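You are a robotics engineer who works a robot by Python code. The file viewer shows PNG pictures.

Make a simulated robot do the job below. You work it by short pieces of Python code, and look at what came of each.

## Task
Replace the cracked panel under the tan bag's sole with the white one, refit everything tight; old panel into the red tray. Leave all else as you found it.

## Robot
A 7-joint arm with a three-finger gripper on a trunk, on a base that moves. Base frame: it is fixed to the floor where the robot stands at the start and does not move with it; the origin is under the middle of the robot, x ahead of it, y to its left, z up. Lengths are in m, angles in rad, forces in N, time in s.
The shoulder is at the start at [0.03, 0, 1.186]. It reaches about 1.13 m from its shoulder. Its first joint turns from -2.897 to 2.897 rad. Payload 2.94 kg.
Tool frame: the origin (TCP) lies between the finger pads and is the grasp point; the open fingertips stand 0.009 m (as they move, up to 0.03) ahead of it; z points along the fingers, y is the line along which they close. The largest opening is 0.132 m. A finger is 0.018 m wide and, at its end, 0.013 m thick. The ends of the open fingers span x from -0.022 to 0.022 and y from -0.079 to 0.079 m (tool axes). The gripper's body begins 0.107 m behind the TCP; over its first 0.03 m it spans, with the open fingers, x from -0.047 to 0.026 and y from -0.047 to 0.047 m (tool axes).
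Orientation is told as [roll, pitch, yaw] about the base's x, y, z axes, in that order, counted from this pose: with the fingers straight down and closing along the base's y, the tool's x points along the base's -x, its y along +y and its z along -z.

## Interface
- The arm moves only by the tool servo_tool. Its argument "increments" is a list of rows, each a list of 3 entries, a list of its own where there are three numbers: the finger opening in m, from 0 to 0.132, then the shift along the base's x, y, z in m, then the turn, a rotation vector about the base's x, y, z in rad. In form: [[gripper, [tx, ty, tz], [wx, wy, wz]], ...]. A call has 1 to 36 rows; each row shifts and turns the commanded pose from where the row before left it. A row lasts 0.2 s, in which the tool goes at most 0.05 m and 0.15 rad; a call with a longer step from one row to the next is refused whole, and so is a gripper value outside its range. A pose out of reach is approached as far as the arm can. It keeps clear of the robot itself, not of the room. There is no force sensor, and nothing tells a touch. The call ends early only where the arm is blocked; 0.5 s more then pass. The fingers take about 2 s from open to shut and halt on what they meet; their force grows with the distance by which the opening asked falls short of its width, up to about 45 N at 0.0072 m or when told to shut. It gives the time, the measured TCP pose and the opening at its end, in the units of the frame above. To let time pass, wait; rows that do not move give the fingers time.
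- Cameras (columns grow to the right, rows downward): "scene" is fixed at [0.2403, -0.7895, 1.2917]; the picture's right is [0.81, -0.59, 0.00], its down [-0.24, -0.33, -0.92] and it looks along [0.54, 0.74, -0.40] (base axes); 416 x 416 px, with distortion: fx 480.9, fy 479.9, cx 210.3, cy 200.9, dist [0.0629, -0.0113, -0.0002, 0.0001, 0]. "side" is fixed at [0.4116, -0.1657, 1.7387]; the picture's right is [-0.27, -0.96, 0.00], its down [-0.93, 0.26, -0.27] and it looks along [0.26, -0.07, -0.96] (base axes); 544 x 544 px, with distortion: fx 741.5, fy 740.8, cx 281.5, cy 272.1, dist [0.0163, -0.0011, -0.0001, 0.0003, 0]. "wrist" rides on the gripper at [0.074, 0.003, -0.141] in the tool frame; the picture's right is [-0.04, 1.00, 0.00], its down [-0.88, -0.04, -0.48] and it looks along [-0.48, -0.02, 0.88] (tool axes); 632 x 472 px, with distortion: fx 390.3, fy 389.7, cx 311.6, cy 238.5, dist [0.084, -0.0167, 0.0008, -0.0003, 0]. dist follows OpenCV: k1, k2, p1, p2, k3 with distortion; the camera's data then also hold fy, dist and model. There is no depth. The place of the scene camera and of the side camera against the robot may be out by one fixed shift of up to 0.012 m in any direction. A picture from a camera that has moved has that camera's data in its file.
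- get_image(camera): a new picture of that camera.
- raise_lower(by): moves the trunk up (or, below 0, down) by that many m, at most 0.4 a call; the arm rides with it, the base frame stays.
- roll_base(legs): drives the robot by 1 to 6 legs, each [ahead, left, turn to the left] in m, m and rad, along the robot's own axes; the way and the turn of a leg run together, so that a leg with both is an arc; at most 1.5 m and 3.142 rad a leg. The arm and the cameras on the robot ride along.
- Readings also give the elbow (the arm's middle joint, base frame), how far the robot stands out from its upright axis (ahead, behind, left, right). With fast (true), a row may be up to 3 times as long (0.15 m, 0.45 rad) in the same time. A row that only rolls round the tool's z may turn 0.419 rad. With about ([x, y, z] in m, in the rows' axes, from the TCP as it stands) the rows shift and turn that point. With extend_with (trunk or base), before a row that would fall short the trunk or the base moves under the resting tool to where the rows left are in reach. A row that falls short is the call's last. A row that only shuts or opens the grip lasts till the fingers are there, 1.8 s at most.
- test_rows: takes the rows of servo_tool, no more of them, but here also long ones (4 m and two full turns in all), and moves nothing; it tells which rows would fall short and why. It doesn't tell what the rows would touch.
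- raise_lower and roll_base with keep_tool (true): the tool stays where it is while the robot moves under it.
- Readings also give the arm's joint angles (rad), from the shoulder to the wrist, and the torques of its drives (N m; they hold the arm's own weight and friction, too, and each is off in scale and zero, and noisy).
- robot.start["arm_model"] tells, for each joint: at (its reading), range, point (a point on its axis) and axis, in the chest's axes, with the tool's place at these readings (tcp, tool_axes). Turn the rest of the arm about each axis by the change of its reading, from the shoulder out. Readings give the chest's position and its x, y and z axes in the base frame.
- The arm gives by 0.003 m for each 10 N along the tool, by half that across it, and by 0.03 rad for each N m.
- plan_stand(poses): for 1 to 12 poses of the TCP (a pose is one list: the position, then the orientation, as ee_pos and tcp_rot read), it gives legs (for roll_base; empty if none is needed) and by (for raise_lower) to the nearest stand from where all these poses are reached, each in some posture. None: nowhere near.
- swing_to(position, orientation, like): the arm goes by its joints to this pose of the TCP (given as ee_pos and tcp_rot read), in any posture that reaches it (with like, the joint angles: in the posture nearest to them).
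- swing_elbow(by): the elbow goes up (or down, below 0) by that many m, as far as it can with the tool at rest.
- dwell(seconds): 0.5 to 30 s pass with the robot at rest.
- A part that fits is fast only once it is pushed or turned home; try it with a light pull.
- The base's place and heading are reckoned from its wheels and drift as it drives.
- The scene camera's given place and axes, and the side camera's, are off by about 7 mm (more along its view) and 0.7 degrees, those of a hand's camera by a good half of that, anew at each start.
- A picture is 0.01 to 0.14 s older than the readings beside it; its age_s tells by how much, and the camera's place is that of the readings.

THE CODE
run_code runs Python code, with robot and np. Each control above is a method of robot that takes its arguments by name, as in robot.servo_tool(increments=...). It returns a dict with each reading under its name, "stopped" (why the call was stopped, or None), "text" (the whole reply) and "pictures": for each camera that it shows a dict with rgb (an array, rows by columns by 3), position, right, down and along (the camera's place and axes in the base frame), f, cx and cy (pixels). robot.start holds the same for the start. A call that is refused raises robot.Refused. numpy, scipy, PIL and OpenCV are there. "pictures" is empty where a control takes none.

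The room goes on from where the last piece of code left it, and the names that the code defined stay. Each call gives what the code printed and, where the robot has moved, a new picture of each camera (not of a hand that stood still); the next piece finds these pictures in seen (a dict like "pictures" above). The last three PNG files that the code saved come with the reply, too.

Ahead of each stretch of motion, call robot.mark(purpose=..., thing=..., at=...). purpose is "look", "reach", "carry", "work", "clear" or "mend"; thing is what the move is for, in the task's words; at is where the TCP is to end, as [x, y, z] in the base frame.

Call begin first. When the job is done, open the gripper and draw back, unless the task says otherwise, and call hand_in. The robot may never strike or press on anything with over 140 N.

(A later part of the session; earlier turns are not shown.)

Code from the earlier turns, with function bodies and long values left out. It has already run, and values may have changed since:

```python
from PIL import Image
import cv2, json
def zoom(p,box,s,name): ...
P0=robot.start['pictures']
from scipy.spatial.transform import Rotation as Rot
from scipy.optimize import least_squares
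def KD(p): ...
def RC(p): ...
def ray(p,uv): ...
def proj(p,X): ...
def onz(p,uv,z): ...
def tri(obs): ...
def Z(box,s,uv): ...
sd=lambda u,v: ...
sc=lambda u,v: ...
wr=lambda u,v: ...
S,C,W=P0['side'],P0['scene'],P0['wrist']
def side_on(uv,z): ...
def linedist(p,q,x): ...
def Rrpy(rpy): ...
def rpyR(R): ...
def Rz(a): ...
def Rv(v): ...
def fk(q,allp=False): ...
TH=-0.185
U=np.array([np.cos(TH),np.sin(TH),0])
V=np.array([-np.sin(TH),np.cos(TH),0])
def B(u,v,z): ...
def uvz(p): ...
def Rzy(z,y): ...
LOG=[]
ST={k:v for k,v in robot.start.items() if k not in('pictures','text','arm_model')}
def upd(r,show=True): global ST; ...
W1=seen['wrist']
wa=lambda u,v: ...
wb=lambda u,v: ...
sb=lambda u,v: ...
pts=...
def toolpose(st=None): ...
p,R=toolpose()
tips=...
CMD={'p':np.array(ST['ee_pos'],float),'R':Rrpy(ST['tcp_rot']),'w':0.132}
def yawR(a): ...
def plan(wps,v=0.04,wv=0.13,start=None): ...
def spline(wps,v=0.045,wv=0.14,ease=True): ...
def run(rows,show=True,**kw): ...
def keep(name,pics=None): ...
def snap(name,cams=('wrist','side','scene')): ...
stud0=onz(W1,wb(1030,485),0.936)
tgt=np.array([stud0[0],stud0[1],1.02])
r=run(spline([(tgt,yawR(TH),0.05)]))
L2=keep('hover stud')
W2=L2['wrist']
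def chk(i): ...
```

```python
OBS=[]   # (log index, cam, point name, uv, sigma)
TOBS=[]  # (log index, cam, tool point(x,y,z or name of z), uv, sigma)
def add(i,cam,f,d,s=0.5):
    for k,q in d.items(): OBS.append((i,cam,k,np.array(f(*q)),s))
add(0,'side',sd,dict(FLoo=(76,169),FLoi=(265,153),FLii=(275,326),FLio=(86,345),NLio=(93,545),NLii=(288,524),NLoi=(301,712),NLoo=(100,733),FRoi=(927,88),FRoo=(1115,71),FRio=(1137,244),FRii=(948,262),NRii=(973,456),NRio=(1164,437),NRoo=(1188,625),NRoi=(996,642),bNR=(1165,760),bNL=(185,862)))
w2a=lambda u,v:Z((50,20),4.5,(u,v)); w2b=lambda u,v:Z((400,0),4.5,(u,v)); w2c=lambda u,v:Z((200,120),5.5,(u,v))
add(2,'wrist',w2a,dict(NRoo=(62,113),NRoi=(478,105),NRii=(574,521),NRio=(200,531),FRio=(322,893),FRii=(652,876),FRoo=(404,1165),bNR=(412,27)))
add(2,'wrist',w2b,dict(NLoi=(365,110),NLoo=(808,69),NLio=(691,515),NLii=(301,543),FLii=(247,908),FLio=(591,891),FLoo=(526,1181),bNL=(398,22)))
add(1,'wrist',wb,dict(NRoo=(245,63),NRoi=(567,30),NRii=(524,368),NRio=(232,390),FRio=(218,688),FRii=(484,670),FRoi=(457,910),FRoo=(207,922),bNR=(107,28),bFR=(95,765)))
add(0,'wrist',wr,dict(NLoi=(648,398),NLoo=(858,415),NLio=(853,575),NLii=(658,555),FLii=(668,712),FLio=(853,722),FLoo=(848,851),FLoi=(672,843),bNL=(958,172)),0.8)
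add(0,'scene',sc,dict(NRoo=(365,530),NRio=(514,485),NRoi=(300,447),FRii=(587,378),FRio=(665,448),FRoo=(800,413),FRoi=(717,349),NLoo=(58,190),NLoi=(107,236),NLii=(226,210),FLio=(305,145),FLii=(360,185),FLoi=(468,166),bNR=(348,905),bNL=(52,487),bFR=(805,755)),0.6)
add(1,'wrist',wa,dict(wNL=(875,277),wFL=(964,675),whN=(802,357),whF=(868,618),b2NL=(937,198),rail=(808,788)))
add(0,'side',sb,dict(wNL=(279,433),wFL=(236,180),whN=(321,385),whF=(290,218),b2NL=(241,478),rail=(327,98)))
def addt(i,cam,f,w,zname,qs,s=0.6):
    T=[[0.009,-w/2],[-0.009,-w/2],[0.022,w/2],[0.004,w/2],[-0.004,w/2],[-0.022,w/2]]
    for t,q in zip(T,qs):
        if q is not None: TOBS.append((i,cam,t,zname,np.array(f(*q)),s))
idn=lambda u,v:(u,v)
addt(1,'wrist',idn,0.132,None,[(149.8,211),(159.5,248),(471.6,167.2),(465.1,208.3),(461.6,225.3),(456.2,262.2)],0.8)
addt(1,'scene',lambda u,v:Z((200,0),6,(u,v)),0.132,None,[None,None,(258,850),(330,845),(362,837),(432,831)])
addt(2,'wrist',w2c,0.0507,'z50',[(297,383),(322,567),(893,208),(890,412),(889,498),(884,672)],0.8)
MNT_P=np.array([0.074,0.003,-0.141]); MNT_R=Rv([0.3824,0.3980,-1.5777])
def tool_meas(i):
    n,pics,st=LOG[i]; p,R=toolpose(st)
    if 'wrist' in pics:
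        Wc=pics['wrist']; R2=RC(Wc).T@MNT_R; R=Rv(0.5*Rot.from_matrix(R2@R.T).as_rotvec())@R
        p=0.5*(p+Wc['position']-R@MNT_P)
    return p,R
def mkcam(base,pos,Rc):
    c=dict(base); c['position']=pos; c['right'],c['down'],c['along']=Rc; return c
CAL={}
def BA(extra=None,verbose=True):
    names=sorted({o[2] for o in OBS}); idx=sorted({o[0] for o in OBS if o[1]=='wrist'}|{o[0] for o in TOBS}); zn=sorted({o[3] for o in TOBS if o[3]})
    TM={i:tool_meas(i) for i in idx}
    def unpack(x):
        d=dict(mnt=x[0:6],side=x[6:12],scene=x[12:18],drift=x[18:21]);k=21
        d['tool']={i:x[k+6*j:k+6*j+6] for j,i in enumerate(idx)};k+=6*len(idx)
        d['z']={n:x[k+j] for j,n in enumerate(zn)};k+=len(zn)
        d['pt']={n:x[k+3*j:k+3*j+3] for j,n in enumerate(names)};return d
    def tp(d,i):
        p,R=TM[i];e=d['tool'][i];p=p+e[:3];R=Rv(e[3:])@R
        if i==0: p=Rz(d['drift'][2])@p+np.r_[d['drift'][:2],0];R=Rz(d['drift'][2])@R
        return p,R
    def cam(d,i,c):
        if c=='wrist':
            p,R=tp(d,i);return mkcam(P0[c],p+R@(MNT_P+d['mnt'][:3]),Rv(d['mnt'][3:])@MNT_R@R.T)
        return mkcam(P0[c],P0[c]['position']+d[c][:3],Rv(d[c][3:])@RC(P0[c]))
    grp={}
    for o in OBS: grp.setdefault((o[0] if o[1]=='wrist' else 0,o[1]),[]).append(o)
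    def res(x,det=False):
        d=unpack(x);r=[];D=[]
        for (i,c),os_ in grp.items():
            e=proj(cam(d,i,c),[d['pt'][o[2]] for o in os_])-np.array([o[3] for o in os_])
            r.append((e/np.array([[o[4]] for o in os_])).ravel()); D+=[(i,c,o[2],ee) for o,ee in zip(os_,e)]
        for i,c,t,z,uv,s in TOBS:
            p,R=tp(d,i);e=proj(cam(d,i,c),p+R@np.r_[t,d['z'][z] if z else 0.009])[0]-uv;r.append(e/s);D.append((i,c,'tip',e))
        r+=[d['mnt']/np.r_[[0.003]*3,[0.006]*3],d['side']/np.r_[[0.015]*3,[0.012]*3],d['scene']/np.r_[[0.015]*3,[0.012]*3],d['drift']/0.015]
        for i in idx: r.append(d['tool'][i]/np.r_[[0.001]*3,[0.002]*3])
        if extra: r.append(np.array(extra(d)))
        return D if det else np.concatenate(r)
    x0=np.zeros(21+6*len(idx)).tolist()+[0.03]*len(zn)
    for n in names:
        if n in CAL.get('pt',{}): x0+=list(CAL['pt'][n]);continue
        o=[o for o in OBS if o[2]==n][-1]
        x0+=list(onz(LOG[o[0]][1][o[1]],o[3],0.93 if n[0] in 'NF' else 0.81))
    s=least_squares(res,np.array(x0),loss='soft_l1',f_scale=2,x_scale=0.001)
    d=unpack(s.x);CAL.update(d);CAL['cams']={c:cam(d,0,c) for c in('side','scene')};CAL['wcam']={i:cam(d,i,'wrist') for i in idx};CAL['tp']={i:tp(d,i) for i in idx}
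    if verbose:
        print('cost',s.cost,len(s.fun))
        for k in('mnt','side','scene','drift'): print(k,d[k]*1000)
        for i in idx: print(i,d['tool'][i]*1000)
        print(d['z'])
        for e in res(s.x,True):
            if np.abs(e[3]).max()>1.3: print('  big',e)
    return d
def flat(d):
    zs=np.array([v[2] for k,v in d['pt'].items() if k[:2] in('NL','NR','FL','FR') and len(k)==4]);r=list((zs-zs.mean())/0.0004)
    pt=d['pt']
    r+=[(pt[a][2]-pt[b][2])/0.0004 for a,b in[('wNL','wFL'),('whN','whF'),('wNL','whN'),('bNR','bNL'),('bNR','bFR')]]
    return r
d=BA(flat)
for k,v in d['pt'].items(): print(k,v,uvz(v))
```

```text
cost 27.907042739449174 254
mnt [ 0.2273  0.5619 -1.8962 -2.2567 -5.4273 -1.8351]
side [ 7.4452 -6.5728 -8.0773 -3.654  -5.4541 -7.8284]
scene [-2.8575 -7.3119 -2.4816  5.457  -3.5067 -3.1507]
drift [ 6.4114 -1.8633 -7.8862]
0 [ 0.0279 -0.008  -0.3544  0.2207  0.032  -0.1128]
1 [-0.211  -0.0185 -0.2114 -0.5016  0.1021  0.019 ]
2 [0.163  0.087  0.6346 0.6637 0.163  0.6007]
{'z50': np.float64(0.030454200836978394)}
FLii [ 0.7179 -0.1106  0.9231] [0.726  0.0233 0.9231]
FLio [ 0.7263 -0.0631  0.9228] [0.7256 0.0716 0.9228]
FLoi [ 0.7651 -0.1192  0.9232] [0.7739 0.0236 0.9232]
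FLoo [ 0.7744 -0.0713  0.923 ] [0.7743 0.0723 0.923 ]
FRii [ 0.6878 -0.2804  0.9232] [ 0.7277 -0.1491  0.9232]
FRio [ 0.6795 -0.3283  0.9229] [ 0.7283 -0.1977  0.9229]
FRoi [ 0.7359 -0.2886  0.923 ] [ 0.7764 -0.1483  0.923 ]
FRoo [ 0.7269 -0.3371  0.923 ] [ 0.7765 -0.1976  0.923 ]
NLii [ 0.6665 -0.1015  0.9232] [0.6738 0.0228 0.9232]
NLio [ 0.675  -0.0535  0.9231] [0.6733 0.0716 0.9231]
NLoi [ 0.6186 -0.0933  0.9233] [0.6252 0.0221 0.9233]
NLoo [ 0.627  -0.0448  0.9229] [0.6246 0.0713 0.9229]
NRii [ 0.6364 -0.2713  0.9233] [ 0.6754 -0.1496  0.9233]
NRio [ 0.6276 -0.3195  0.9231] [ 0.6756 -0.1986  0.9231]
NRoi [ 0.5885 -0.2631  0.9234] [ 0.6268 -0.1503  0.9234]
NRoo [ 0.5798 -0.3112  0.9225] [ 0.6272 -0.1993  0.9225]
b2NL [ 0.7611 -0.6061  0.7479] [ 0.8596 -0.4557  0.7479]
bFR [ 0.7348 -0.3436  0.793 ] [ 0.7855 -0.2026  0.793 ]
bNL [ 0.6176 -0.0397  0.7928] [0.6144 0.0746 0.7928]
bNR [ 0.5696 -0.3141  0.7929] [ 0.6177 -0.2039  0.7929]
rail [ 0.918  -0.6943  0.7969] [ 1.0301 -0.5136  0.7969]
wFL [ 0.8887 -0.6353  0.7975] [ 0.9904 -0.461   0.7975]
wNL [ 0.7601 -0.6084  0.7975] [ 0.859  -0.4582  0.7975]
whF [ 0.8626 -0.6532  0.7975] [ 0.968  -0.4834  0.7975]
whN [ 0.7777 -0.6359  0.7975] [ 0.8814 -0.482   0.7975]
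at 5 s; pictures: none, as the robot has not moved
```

```python
def camof(i,c):
    if c!='wrist': return CAL['cams'][c]
    if i in CAL['wcam']: return CAL['wcam'][i]
    p,R=tool_meas(i); return wcam_at(p,R)
def wcam_at(p,R): return mkcam(P0['wrist'],p+R@(MNT_P+CAL['mnt'][:3]),Rv(CAL['mnt'][3:])@MNT_R@R.T)
def img(i,c): return LOG[i][1][c]['rgb']
def circ(c,r,z,R=np.eye(3),n=48):
    a=np.linspace(0,2*np.pi,n,endpoint=False); return np.array(c)+np.c_[r*np.cos(a),r*np.sin(a),np.full(n,z)]@R.T
def revolve(c,prof,R=np.eye(3)): return np.vstack([circ(c,r,z,R) for r,z in prof])
from scipy.ndimage import map_coordinates, gaussian_filter
def sil(cam,X,n=40):
    uv=proj(cam,X); a=np.linspace(0,2*np.pi,n,endpoint=False); N=np.c_[np.cos(a),np.sin(a)]
    k=np.argmax(uv@N.T,0); return uv[k],N,k
def edges(im,uv,N,rng=3.,mode='rgb'):
    t=np.arange(-rng,rng+.01,0.2); out=[];wt=[]
    f=im.astype(float)
    if mode=='gold': f=np.stack([(f[...,0]-f[...,2])/(f[...,0]+f[...,2]+20)*200],-1)
    if mode=='dark': f=np.stack([f[...,0]],-1)
    f=gaussian_filter(f,(0.5,0.5,0))
    for p,n in zip(uv,N):
        tn=np.array([-n[1],n[0]]);pr=0
        for s in(-0.7,0,0.7):
            q=p+t[:,None]*n+s*tn
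            pr=pr+np.stack([map_coordinates(f[...,c],[q[:,1],q[:,0]],order=1,mode='nearest') for c in range(f.shape[2])],-1)/3
        g=np.gradient(gaussian_filter(pr,(2,0)),axis=0)/0.2
        g=np.linalg.norm(g,axis=1) if mode=='rgb' else (-g[:,0] if mode=='gold' else g[:,0])
        j=np.argmax(g); lo,hi=max(j-4,0),min(j+5,len(t)); ww=np.clip(g[lo:hi]-0.6*g[j],0,None)+1e-9
        out.append((t[lo:hi]*ww).sum()/ww.sum()); wt.append(g[j] if 0<j<len(t)-1 else 0)
    return np.array(out),np.array(wt)
def fitsil(model,x0,views,mode,prior=None,rngs=(6,3,2,2),mask=None):
    x=np.array(x0,float)
    for rng in rngs:
        T=[]
        for cam,im in views:
            uv,N,k=sil(cam,model(x)); o,w=edges(im,uv,N,rng,mode)
            ok=w>0.3*np.median(w)
            if mask: ok&=mask(uv,N)
            T.append((cam,k[ok],N[ok],(uv*N).sum(1)[ok]+o[ok]))
        def res(y):
            X=model(y); r=[(proj(cam,X[k])*N).sum(1)-h for cam,k,N,h in T]
            if prior is not None: r.append((y-np.array(x0))/np.array(prior))
            return np.concatenate(r)
        s=least_squares(res,x,loss='cauchy',f_scale=0.5,x_scale=0.001); x=s.x
    return x,np.median(np.abs(s.fun))
def overlay(cam,im,sets,box=None,s=6,name='a.png',hull=False,pad=15):
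    uvs=[proj(cam,X) for X in sets]
    if box is None:
        a=np.vstack(uvs);box=(int(a[:,0].min()-pad),int(a[:,1].min()-pad),int(a[:,0].max()+pad),int(a[:,1].max()+pad))
    I=Image.fromarray(im).crop(box);I=np.array(I.resize((int(I.width*s),int(I.height*s)),Image.BICUBIC))
    cols=[(0,255,0),(255,0,255),(0,255,255),(255,0,0),(0,0,255),(255,255,0)]
    for j,uv in enumerate(uvs):
        q=((uv+0.5-np.array(box[:2]))*s-0.5)
        if hull: q=cv2.convexHull(q.astype(np.float32))[:,0]
        if len(q)==1: cv2.drawMarker(I,tuple(np.round(q[0]).astype(int)),cols[j%6],cv2.MARKER_CROSS,12,1)
        else: cv2.polylines(I,[np.round(q*16).astype(np.int32)],True,cols[j%6],1,cv2.LINE_AA,4)
    if name: Image.fromarray(I).save(name)
    return I
def tile(ims,name,h=420):
    ims=[np.array(Image.fromarray(i).resize((int(i.shape[1]*h/i.shape[0]),h),Image.BICUBIC)) for i in ims]
    Image.fromarray(np.hstack(ims)).save(name)
def studm(x): return revolve([x[0],x[1],x[2]],[(x[3],0),(x[3]*0.97,x[4]*0.75),(x[5],x[4])])
vs=[(camof(i,c),img(i,c)) for i,c in[(2,'wrist'),(1,'wrist'),(0,'side'),(0,'scene')]]
xs,e=fitsil(studm,[0.677,-0.191,0.920,0.0105,0.018,0.008],vs,'dark',prior=[1,1,0.01,0.01,0.01,0.01]);print('stud',xs,e,uvz(xs[:3]))
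tile([overlay(c,im,[studm(xs)],hull=True,name=None,s=10,pad=6) for c,im in vs],'a.png',340)
def footm(x):
    a=np.linspace(0,np.pi/2,7); return revolve(x[:3],[(x[3],0)]+[(x[3]*np.cos(t),x[5]+(x[4]-x[5])*np.sin(t)) for t in a])
FEET={};ims=[]
for n,uv0,vv in [('NR',(0.660,-0.166),[(2,'wrist'),(1,'wrist'),(0,'side'),(0,'scene')]),('NL',(0.658,0.039),[(2,'wrist'),(0,'wrist'),(0,'side'),(0,'scene')]),('FR',(0.744,-0.165),[(2,'wrist'),(1,'wrist'),(0,'side'),(0,'scene')]),('FL',(0.742,0.04),[(2,'wrist'),(0,'wrist'),(0,'side'),(0,'scene')])]:
    vs=[(camof(i,c),img(i,c)) for i,c in vv]
    x,e=fitsil(footm,list(B(*uv0,0.923))+[0.012,0.018,0.009],vs,'gold',prior=[1,1,0.001,0.01,0.01,0.01]);print(n,x,e,uvz(x[:3]));FEET[n]=x
    if n=='NR': tile([overlay(c,im,[footm(x)],hull=True,name=None,s=10,pad=6) for c,im in vs],'b.png',340)
```

```text
stud [ 0.6772 -0.191   0.9207  0.0109  0.0182  0.0083] 0.14442202419596128 [ 0.7007 -0.0631  0.9207]
NR [ 0.6167 -0.2849  0.9237  0.0115  0.0156  0.0098] 0.2062983537191343 [ 0.6585 -0.1666  0.9237]
NL [ 0.6525 -0.0822  0.9248  0.0117  0.0181  0.0079] 0.3911719143107888 [0.6565 0.0392 0.9248]
FR [ 0.7015 -0.3001  0.9228  0.0112  0.0187  0.0088] 0.24014597503247392 [ 0.7447 -0.1659  0.9228]
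FL [ 0.7368 -0.0972  0.9239  0.011   0.0173  0.0094] 0.2998516020845088 [0.7421 0.04   0.9239]
at 5 s; pictures: a.png, b.png
```

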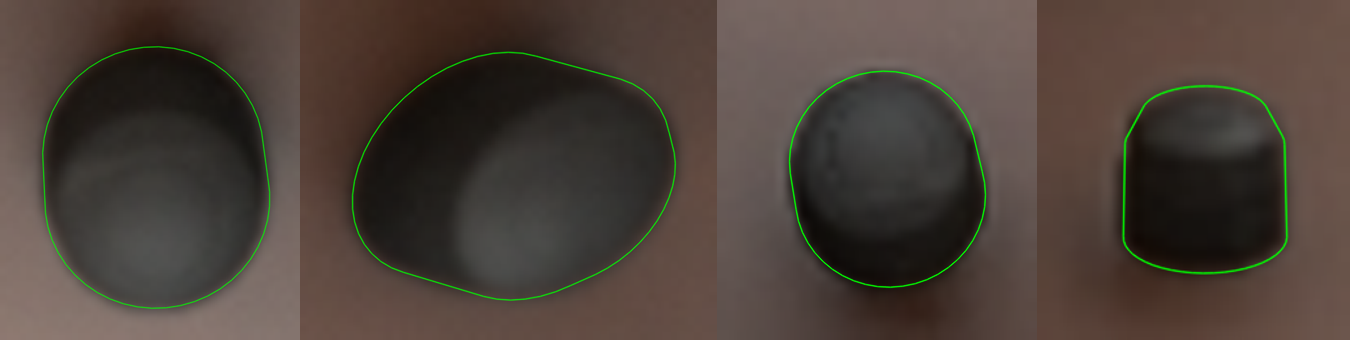

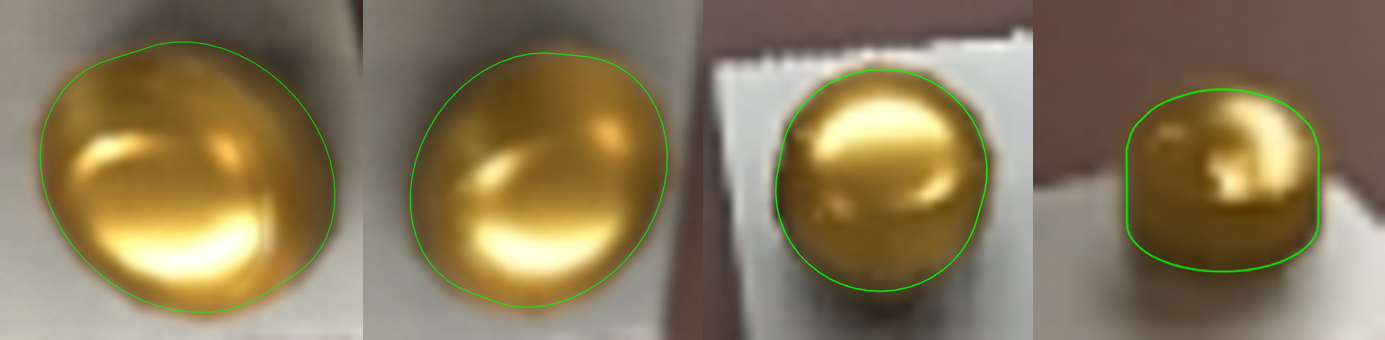

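```python
CMD['p'],CMD['R']=CAL['tp'][2][0].copy(),CAL['tp'][2][1].copy()
BY=-0.1735   # bag's yaw
STUD=xs.copy()
g=np.array([xs[0],xs[1],0.9525])
robot.mark(purpose='reach',thing='black stud on the sole',at=g.tolist())
r=run(spline([(g+[0,0,0.03],yawR(BY),0.036),(g,None,0.036,0.025)]))
L=snap('at stud'); i=len(LOG)-1
c=camof(i,'wrist'); x,e=fitsil(lambda y:studm(np.r_[y,STUD[2:]]),STUD[:2],[(c,img(i,'wrist'))],'dark');p,R=tool_meas(i)
print('stud in tool',R.T@(np.r_[x,STUD[2]]-p),e)
tile([overlay(c,img(i,'wrist'),[studm(STUD)],hull=True,name=None,s=5,pad=50),overlay(camof(i,'scene'),img(i,'scene'),[studm(STUD)],hull=True,name=None,s=10,pad=25)],'a.png',640)
```

```text
t 6.5 pos [0.6775, -0.1925, 0.9532] uvz [ 0.7013 -0.0646  0.9532] rot [0.001, 0.003, -0.175] w 0.0364 stop None 
  q [-0.531, 0.225, 0.599, 1.66, 0.003, 0.656, 0.506] tq [0.26, -19.56, -24.83, -8.95, 0.2, -0.4, -0.12]
  meas-cmd mm [ 0.328  -1.5338  0.7   ] mrad [ 1.505   2.7812 -1.5015]
stud in tool [-0.0002  0.0014  0.0323] 0.33599019771565963
at 7 s; pictures: scene, wrist, side, a.png
```

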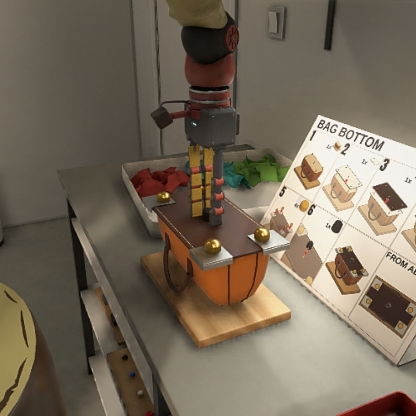

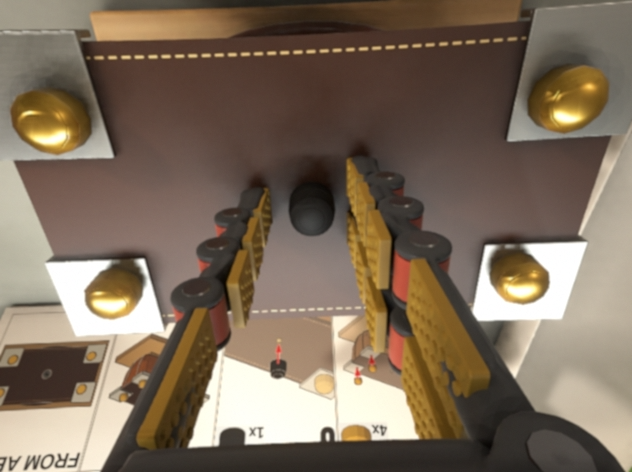

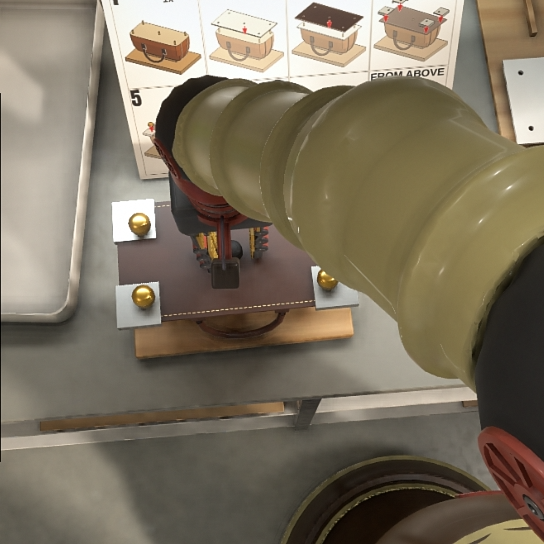

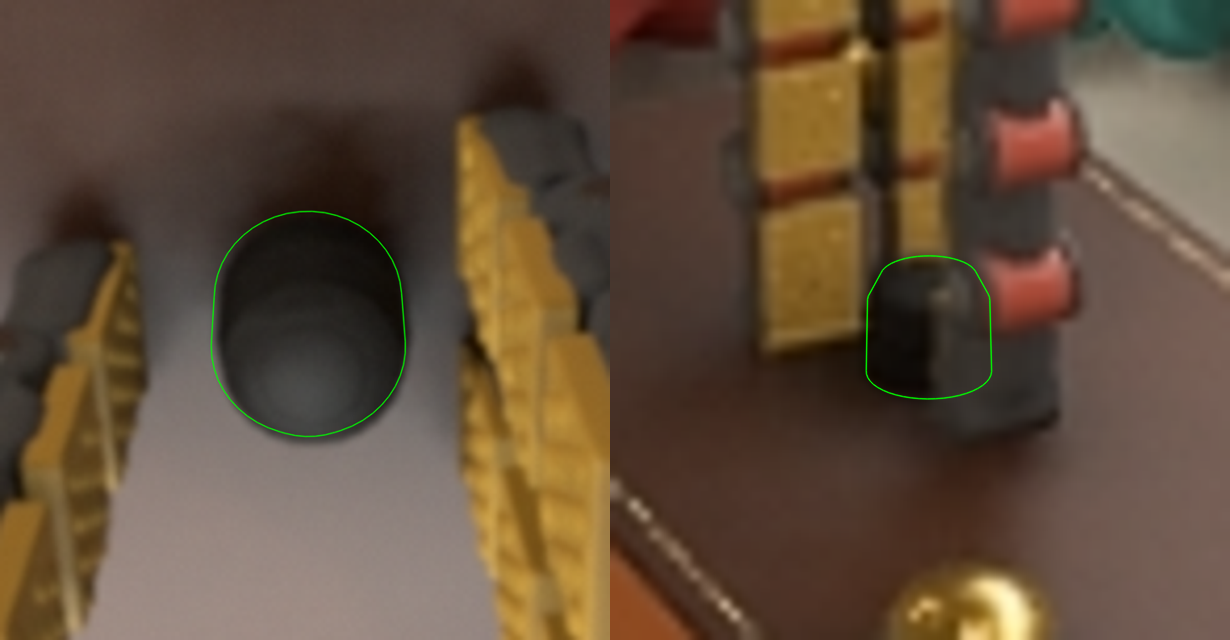

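```python
def jac(q):
    T,Rt=fk(q);J=np.zeros((6,7))
    for k in range(7):
        q2=np.array(q,float);q2[k]+=1e-5;T2,R2=fk(q2);J[:3,k]=(T2-T)/1e-5;J[3:,k]=Rot.from_matrix(R2@Rt.T).as_rotvec()/1e-5
    CA=np.array(ST['chest axes']).T;return np.vstack([CA@J[:3],CA@J[3:]])
def force(t0):
    """force that the tool puts on the world, from the change of drive torques"""
    J=jac(ST['joint angles']);dt=np.array(ST['joint torques'])-np.array(t0);w=np.array([1,1,1,1,2,2,2.])
    F=np.linalg.lstsq((J[:3].T)*w[:,None],dt*w,rcond=None)[0];return np.array([F@U,F@V,F[2]]).round(1)
def grip(w,n=0): return run([[float(w),[0,0,0],[0,0,0]]]*(1+n))
def rel(d,w=None,n=1,rv=(0,0,0),**kw): return run([[float(CMD['w'] if w is None else w),(np.array(d)/n).tolist(),(np.array(rv)/n).tolist()]]*n,**kw)
robot.mark(purpose='work',thing='black stud: grip and pull off',at=(CMD['p']+[0,0,0.03]).tolist())
r=run([[0.012,(CMD['R']@[0,0.001,0]).tolist(),[0,0,0]]]+[[0.012,[0,0,0],[0,0,0]]]*4)
t0=ST['joint torques'];snap('stud gripped')
r=rel([0,0,0.004],n=2);print(force(t0));snap('stud pull')
n=len(LOG)
tile([np.array(Image.fromarray(img(i,'scene')).crop((140,170,300,350))) for i in(n-2,n-1)],'a.png',720)
tile([np.array(Image.fromarray(img(i,'wrist')).crop((230,130,400,290))) for i in(n-2,n-1)],'b.png',640)
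```

```text
t 8.0 pos [0.6784, -0.1917, 0.9526] uvz [ 0.7021 -0.0636  0.9526] rot [0.003, 0.003, -0.177] w 0.0211 stop None 
  q [-0.532, 0.227, 0.597, 1.658, 0.005, 0.658, 0.506] tq [-0.19, -19.7, -26.23, -9.84, 0.05, -0.8, -0.1]
  meas-cmd mm [ 1.0553 -1.7187  0.1   ] mrad [ 3.4771  2.431  -3.5045]
t 8.6 pos [0.6784, -0.1916, 0.9526] uvz [ 0.7021 -0.0635  0.9526] rot [0.001, 0.001, -0.177] w 0.0211 stop None 
  q [-0.534, 0.223, 0.599, 1.662, 0.002, 0.654, 0.51] tq [-1.71, -22.97, -29.33, -10.38, 0.49, -0.36, -0.07]
  meas-cmd mm [ 1.0553 -1.6187 -3.9   ] mrad [ 1.159   0.8103 -3.5005]
[-3.1  1.5  7.4]
at 9 s; pictures: scene, wrist, side, a.png, b.png
```

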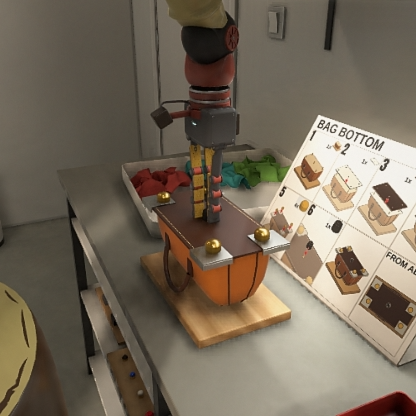

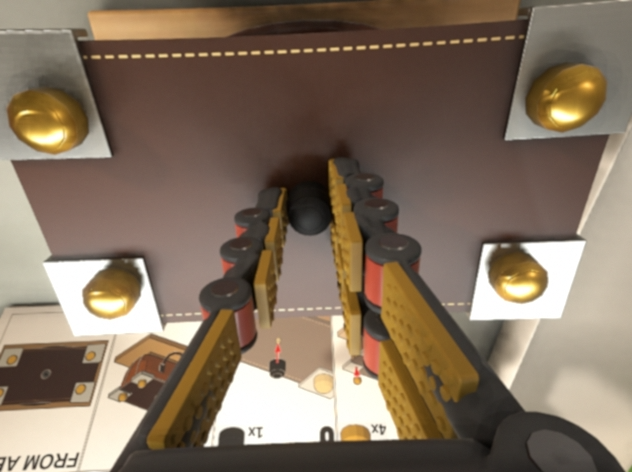

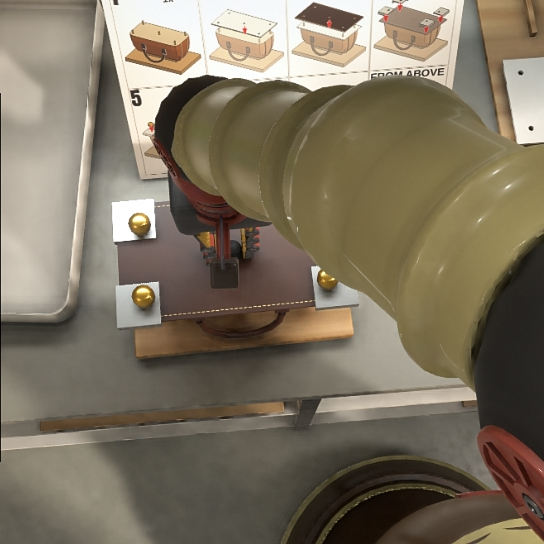

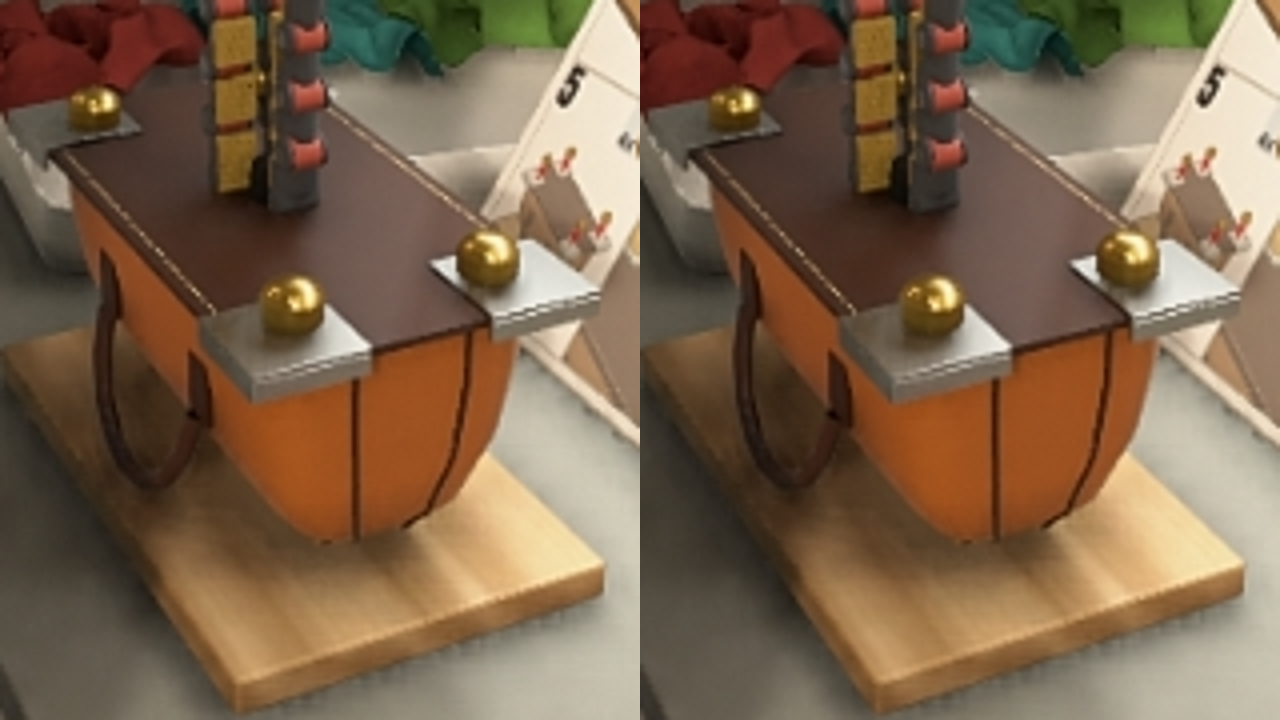

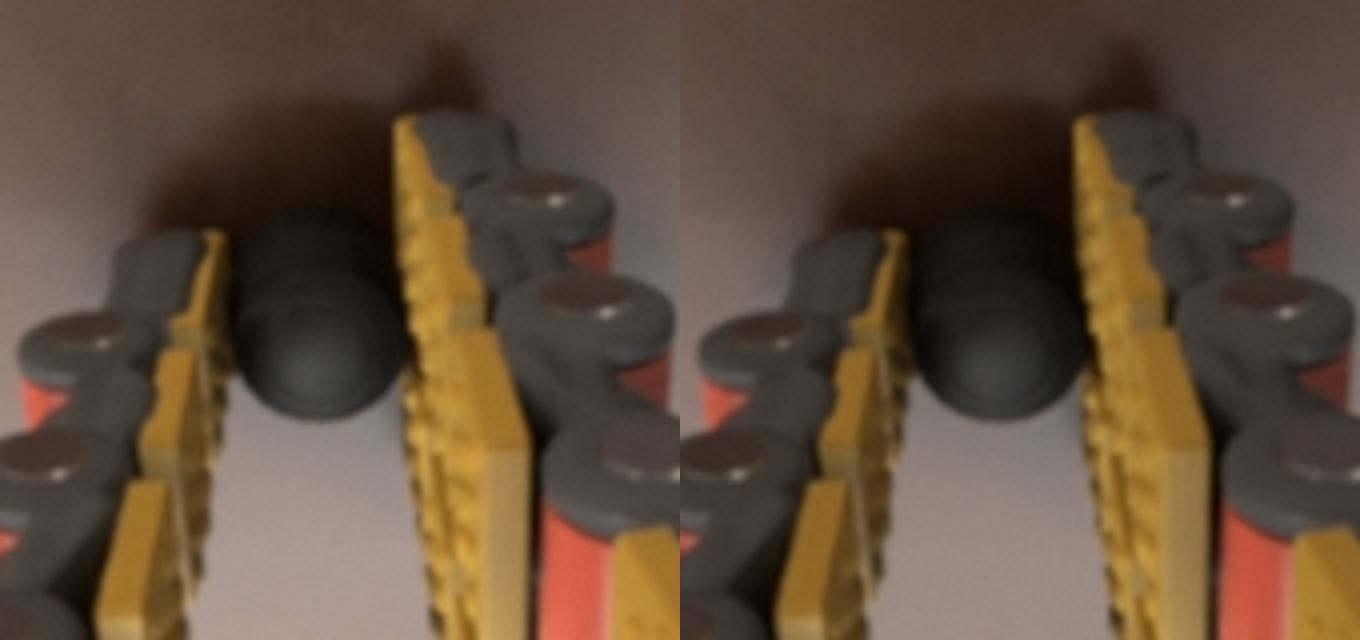

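```python
robot.mark(purpose='work',thing='black stud: unscrew',at=CMD['p'].tolist())
r=rel([0,0,-0.002],n=3,rv=(0,0,0.4));print(force(t0));snap('stud turn')
n=len(LOG)
tile([np.array(Image.fromarray(img(i,'scene')).crop((140,170,300,350))) for i in(n-2,n-1)],'a.png',720)
tile([np.array(Image.fromarray(img(i,'wrist')).crop((230,130,400,290))) for i in(n-2,n-1)],'b.png',640)
```

```text
t 9.7 pos [0.6782, -0.1925, 0.9538] uvz [ 0.702  -0.0645  0.9538] rot [0.003, 0.005, 0.222] w 0.0211 stop None 
  q [-0.531, 0.225, 0.597, 1.658, 0.007, 0.66, 0.105] tq [-0.64, -19.38, -25.04, -9.47, -0.26, -0.28, 0.02]
  meas-cmd mm [ 0.8553 -2.5187 -0.7   ] mrad [ 1.813   5.5419 -4.5075]
[-1.3 -0.7 -0.2]
at 10 s; pictures: scene, wrist, side, a.png, b.png
```

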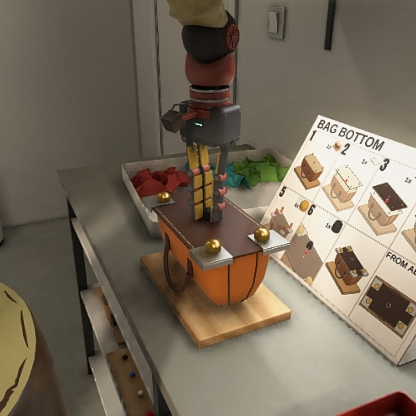

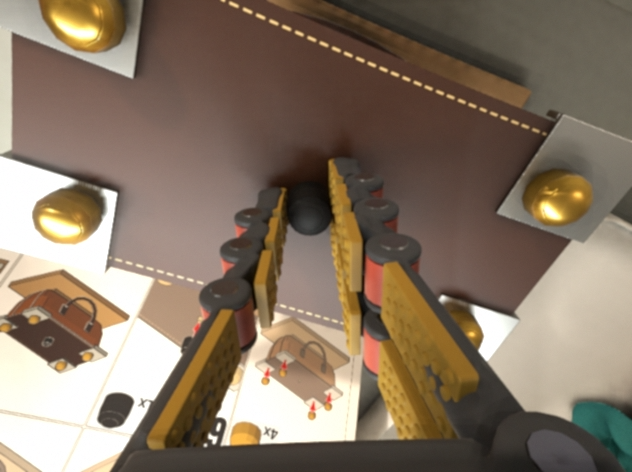

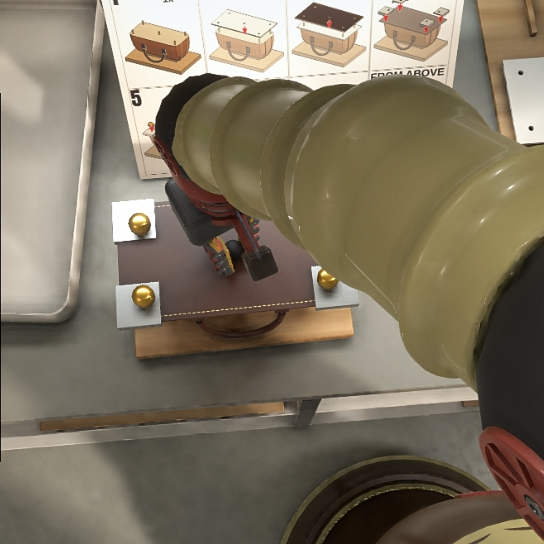

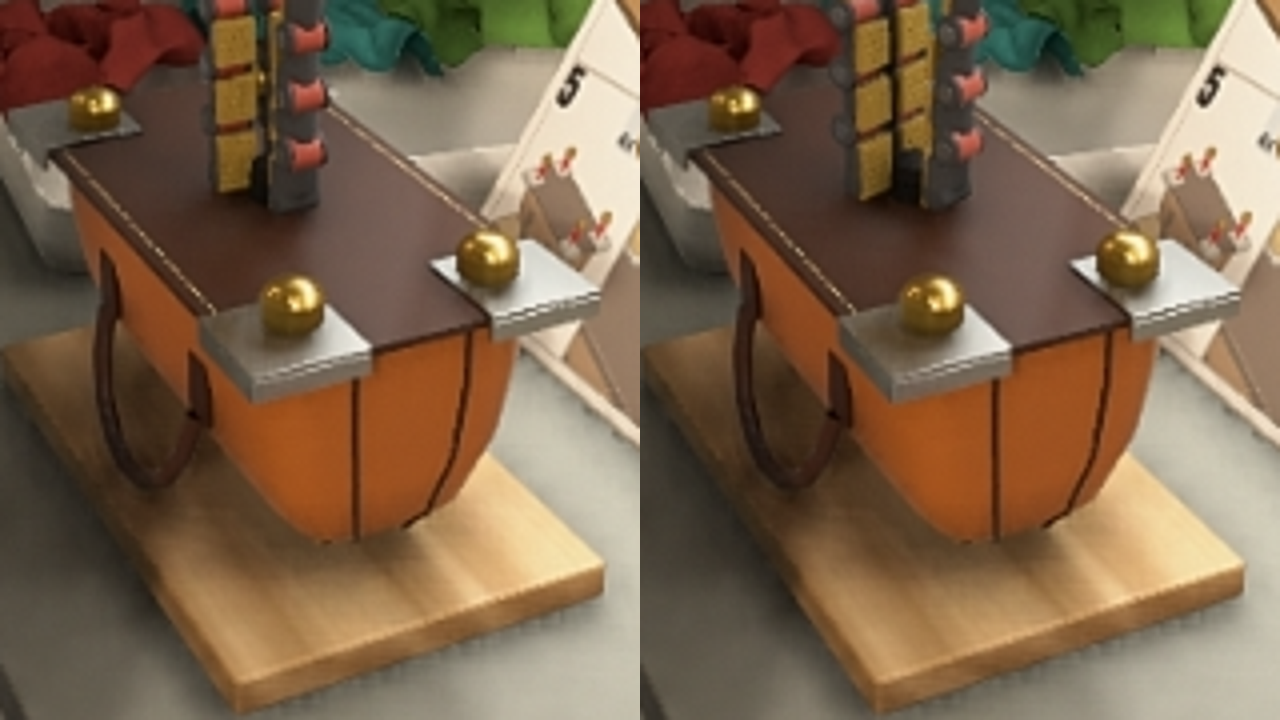

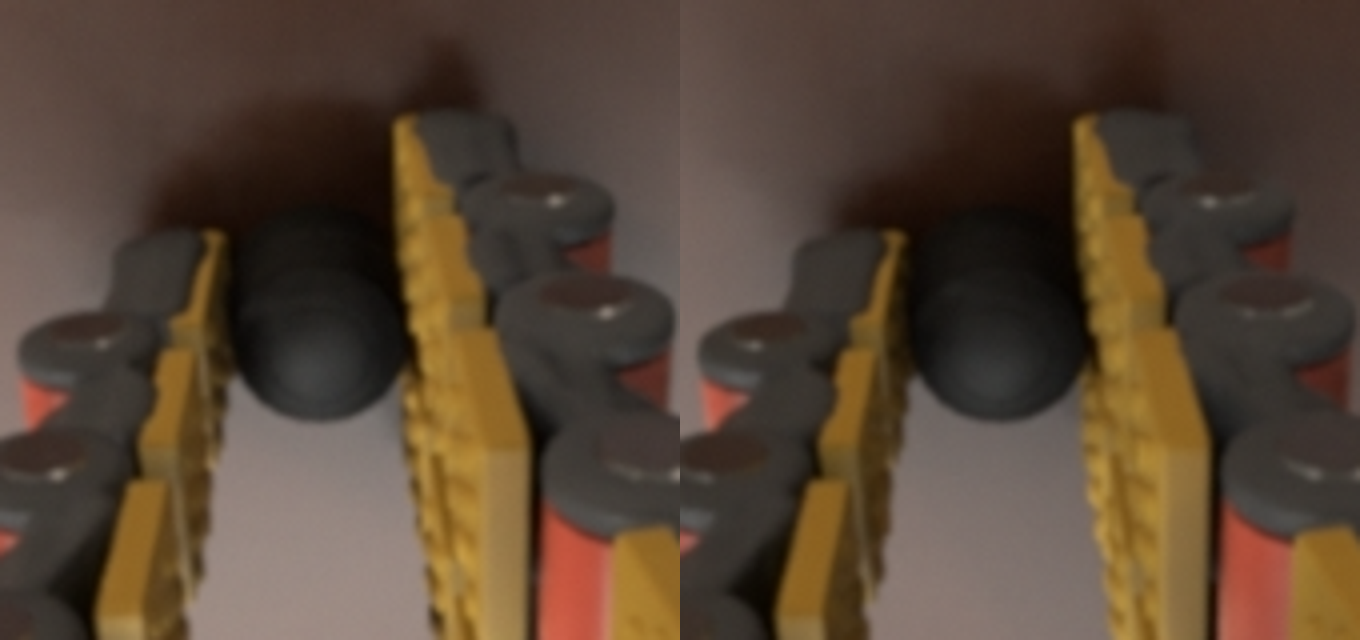

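```python
r=rel([0,0,0.004],n=2);print(force(t0));snap('stud lift')
```

```text
t 10.4 pos [0.6786, -0.1929, 0.9578] uvz [ 0.7025 -0.0648  0.9578] rot [0.003, 0.005, 0.222] w 0.0211 stop None 
  q [-0.531, 0.22, 0.593, 1.66, 0.007, 0.667, 0.106] tq [-0.35, -19.74, -25.12, -8.13, 0.03, -0.21, -0.02]
  meas-cmd mm [ 1.2553 -2.9187 -0.7   ] mrad [ 1.813   5.5419 -4.5075]
[-2.5 -1.2  0.7]
at 10 s; pictures: scene, wrist, side
```

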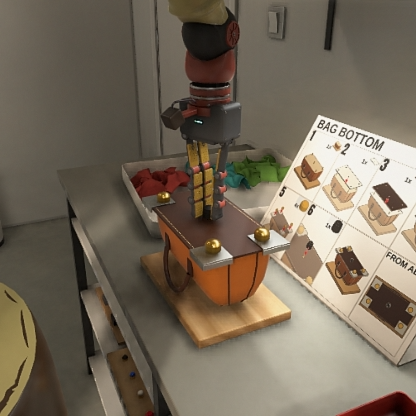

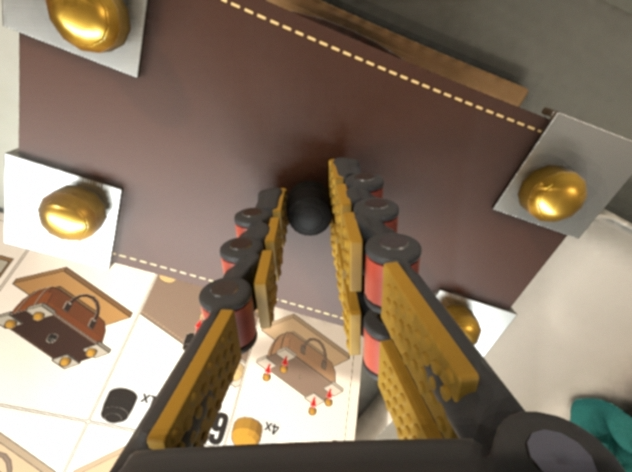

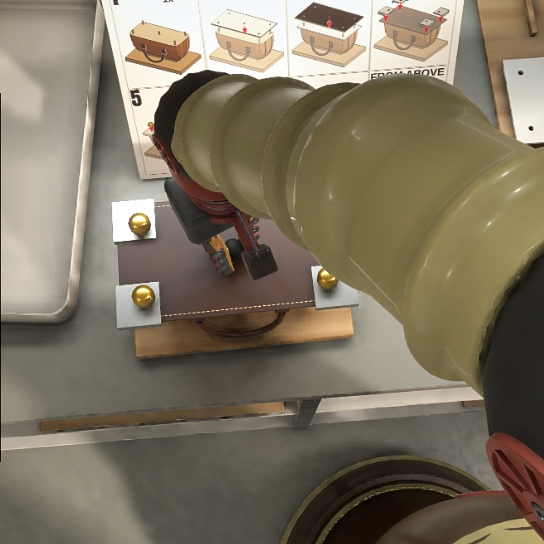

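```python
Cc,Sc=CAL['cams']['scene'],CAL['cams']['side']
def zat(cam,uv,xy):
    o,d=ray(cam,uv);t=((np.array(xy[:2])-o[:2])@d[:2])/(d[:2]@d[:2]);return (o+t*d)[2]
print('bench z',zat(Cc,sc(348,942),CAL['pt']['bNR']),zat(Cc,sc(803,793),CAL['pt']['bFR']))
print('lip bottom',zat(Cc,sc(365,556),CAL['pt']['NRoo']),zat(Cc,sc(514,512),CAL['pt']['NRio']),zat(Cc,sc(665,476),CAL['pt']['FRio']))
ZB=0.778
w1=camof(1,'wrist');w0=camof(0,'wrist');w2=camof(2,'wrist')
for z in(0.805,0.815):
    print('red tray',z,[uvz(onz(w1,q,z)) for q in[(163,3),(194,196),(0,203),(0,2)]],[uvz(onz(Sc,q,z)) for q in[(497,180),(520,328)]])
print('tray bottom corner',uvz(onz(w1,(200,185),ZB)),uvz(onz(Sc,(491,194),ZB)))
print('sheet foot',uvz(onz(Sc,(141,179),ZB)),uvz(onz(Sc,(444,156),ZB)))
print('bench edge',[uvz(onz(Sc,q,ZB)) for q in[(0,422),(80,417),(300,398),(543,381)]],[uvz(onz(w0,q,ZB)) for q in[(300,151),(630,196)]])
print('grey tray rim',tri([(Sc,(68,314)),(w0,(297,264)),(w2,(603,84))]),uvz(tri([(Sc,(68,314)),(w0,(297,264)),(w2,(603,84))])[0]))
print('grey tray foot',[uvz(onz(w0,q,ZB)) for q in[(305,248),(400,264),(490,282)]],[uvz(onz(w0,q,0.84)) for q in[(305,263),(425,290),(485,302)]])
print('sole edges',[uvz(onz(w2,q,0.9207)) for q in[w2a(500,138),w2a(990,118),w2b(0,170),w2b(350,147),w2c(240,812),w2c(915,793),w2a(247,535),w2a(345,860),w2b(660,522),w2b(562,868)]])
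```

```text
bench z 0.7793932677071183 0.778227622927976
lip bottom 0.9127678166336631 0.9143579258021188 0.9127856745132876
red tray 0.805 [array([ 0.6062, -0.4074,  0.805 ]), array([ 0.8033, -0.4195,  0.805 ]), array([ 0.8013, -0.6467,  0.805 ]), array([ 0.6018, -0.5573,  0.805 ])] [array([ 0.8058, -0.4201,  0.805 ]), array([ 0.6029, -0.4142,  0.805 ])]
red tray 0.815 [array([ 0.6068, -0.4043,  0.815 ]), array([ 0.7995, -0.4161,  0.815 ]), array([ 0.7974, -0.6382,  0.815 ]), array([ 0.6025, -0.5508,  0.815 ])] [array([ 0.8019, -0.4166,  0.815 ]), array([ 0.6012, -0.4107,  0.815 ])]
tray bottom corner [ 0.7992 -0.4181  0.778 ] [ 0.7966 -0.4179  0.778 ]
sheet foot [0.8635 0.0603 0.778 ] [ 0.859  -0.3623  0.778 ]
bench edge [array([0.5497, 0.2506, 0.778 ]), array([0.5463, 0.1506, 0.778 ]), array([ 0.5439, -0.1284,  0.778 ]), array([ 0.5366, -0.4403,  0.778 ])] [array([0.5419, 0.1442, 0.778 ]), array([0.5484, 0.5636, 0.778 ])]
grey tray rim (array([0.6881, 0.0281, 0.8308]), [array([-3.8928, -2.0967]), array([-2.1782, -0.9688]), array([-2.111 , -2.8082])]) [0.6712 0.1542 0.8308]
grey tray foot [array([0.6775, 0.1675, 0.778 ]), array([0.6858, 0.3053, 0.778 ]), array([0.6983, 0.4403, 0.778 ])] [array([0.6638, 0.1664, 0.84  ]), array([0.6838, 0.3244, 0.84  ]), array([0.6916, 0.4053, 0.84  ])]
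sole edges [array([ 0.6304, -0.1496,  0.9207]), array([ 0.6298, -0.0901,  0.9207]), array([ 0.6289, -0.0192,  0.9207]), array([0.6289, 0.022 , 0.9207]), array([ 0.7724, -0.1227,  0.9207]), array([ 0.7733, -0.0331,  0.9207]), array([ 0.6768, -0.194 ,  0.9207]), array([ 0.7244, -0.1941,  0.9207]), array([0.6745, 0.0693, 0.9207]), array([0.7226, 0.0679, 0.9207])]
at 10 s; pictures: none, as the robot has not moved
```

```python
ZB=0.7785
PARK={'stud':(B(0.805,-0.355,ZB+0.032),TH-0.75)}
p0=CMD['p'].copy();pk,yk=PARK['stud']
robot.mark(purpose='carry',thing='black stud to the bench',at=pk.tolist())
r=run(spline([(p0+[0,0,0.02],None,None,0.02),(p0+[0,0,0.04],None,None),(B(0.78,-0.29,0.995),yawR(yk+0.15),None),(pk+[0,0,0.12],yawR(yk),None)]))
L=snap('over stud park')
```

```text
t 13.3 pos [0.7264, -0.4999, 0.9304] uvz [ 0.806  -0.3578  0.9304] rot [-0.002, -0.002, -0.936] w 0.0211 stop None 
  q [0.038, 0.325, 0.588, 1.562, -0.002, 0.66, 0.702] tq [-0.6, -21.13, -25.8, -9.23, 0.0, -0.38, -0.06]
  meas-cmd mm [ 0.4373 -2.8807 -0.1   ] mrad [-2.7966  0.423  -1.002 ]
at 13 s; pictures: scene, wrist, side
```

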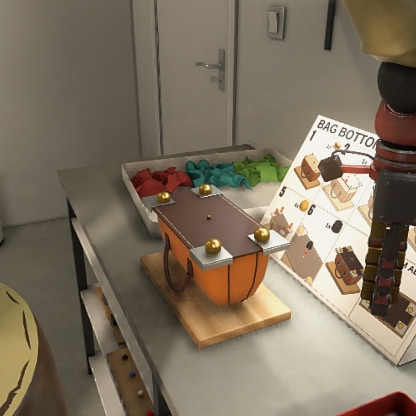

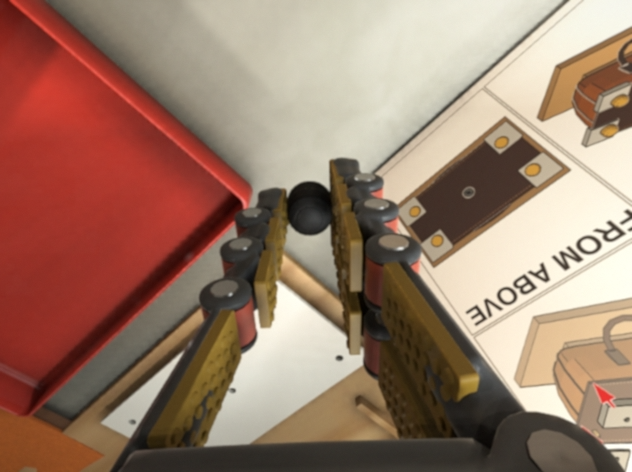

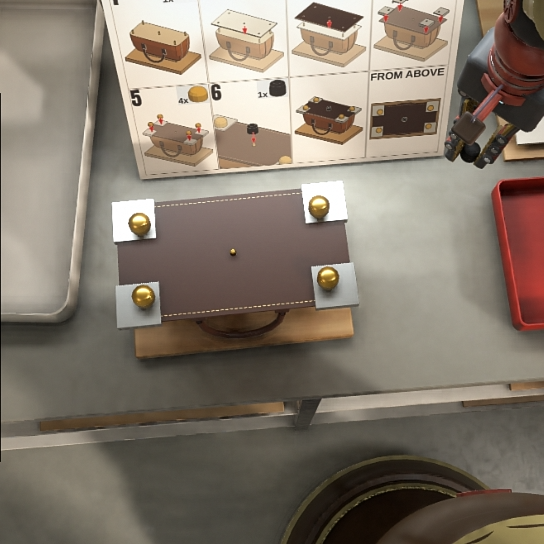

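```python
i=len(LOG)-1;print(i)
tile([np.array(Image.fromarray(img(i,'scene')).crop((194,202,224,232))),np.array(Image.fromarray(img(i,'side')).crop((218,237,248,267)))],'a.png',600)
zoom(img(i,'wrist'),(0,240,420,472),3.2,'b.png')
```

```text
8
at 13 s; pictures: a.png, b.png
```

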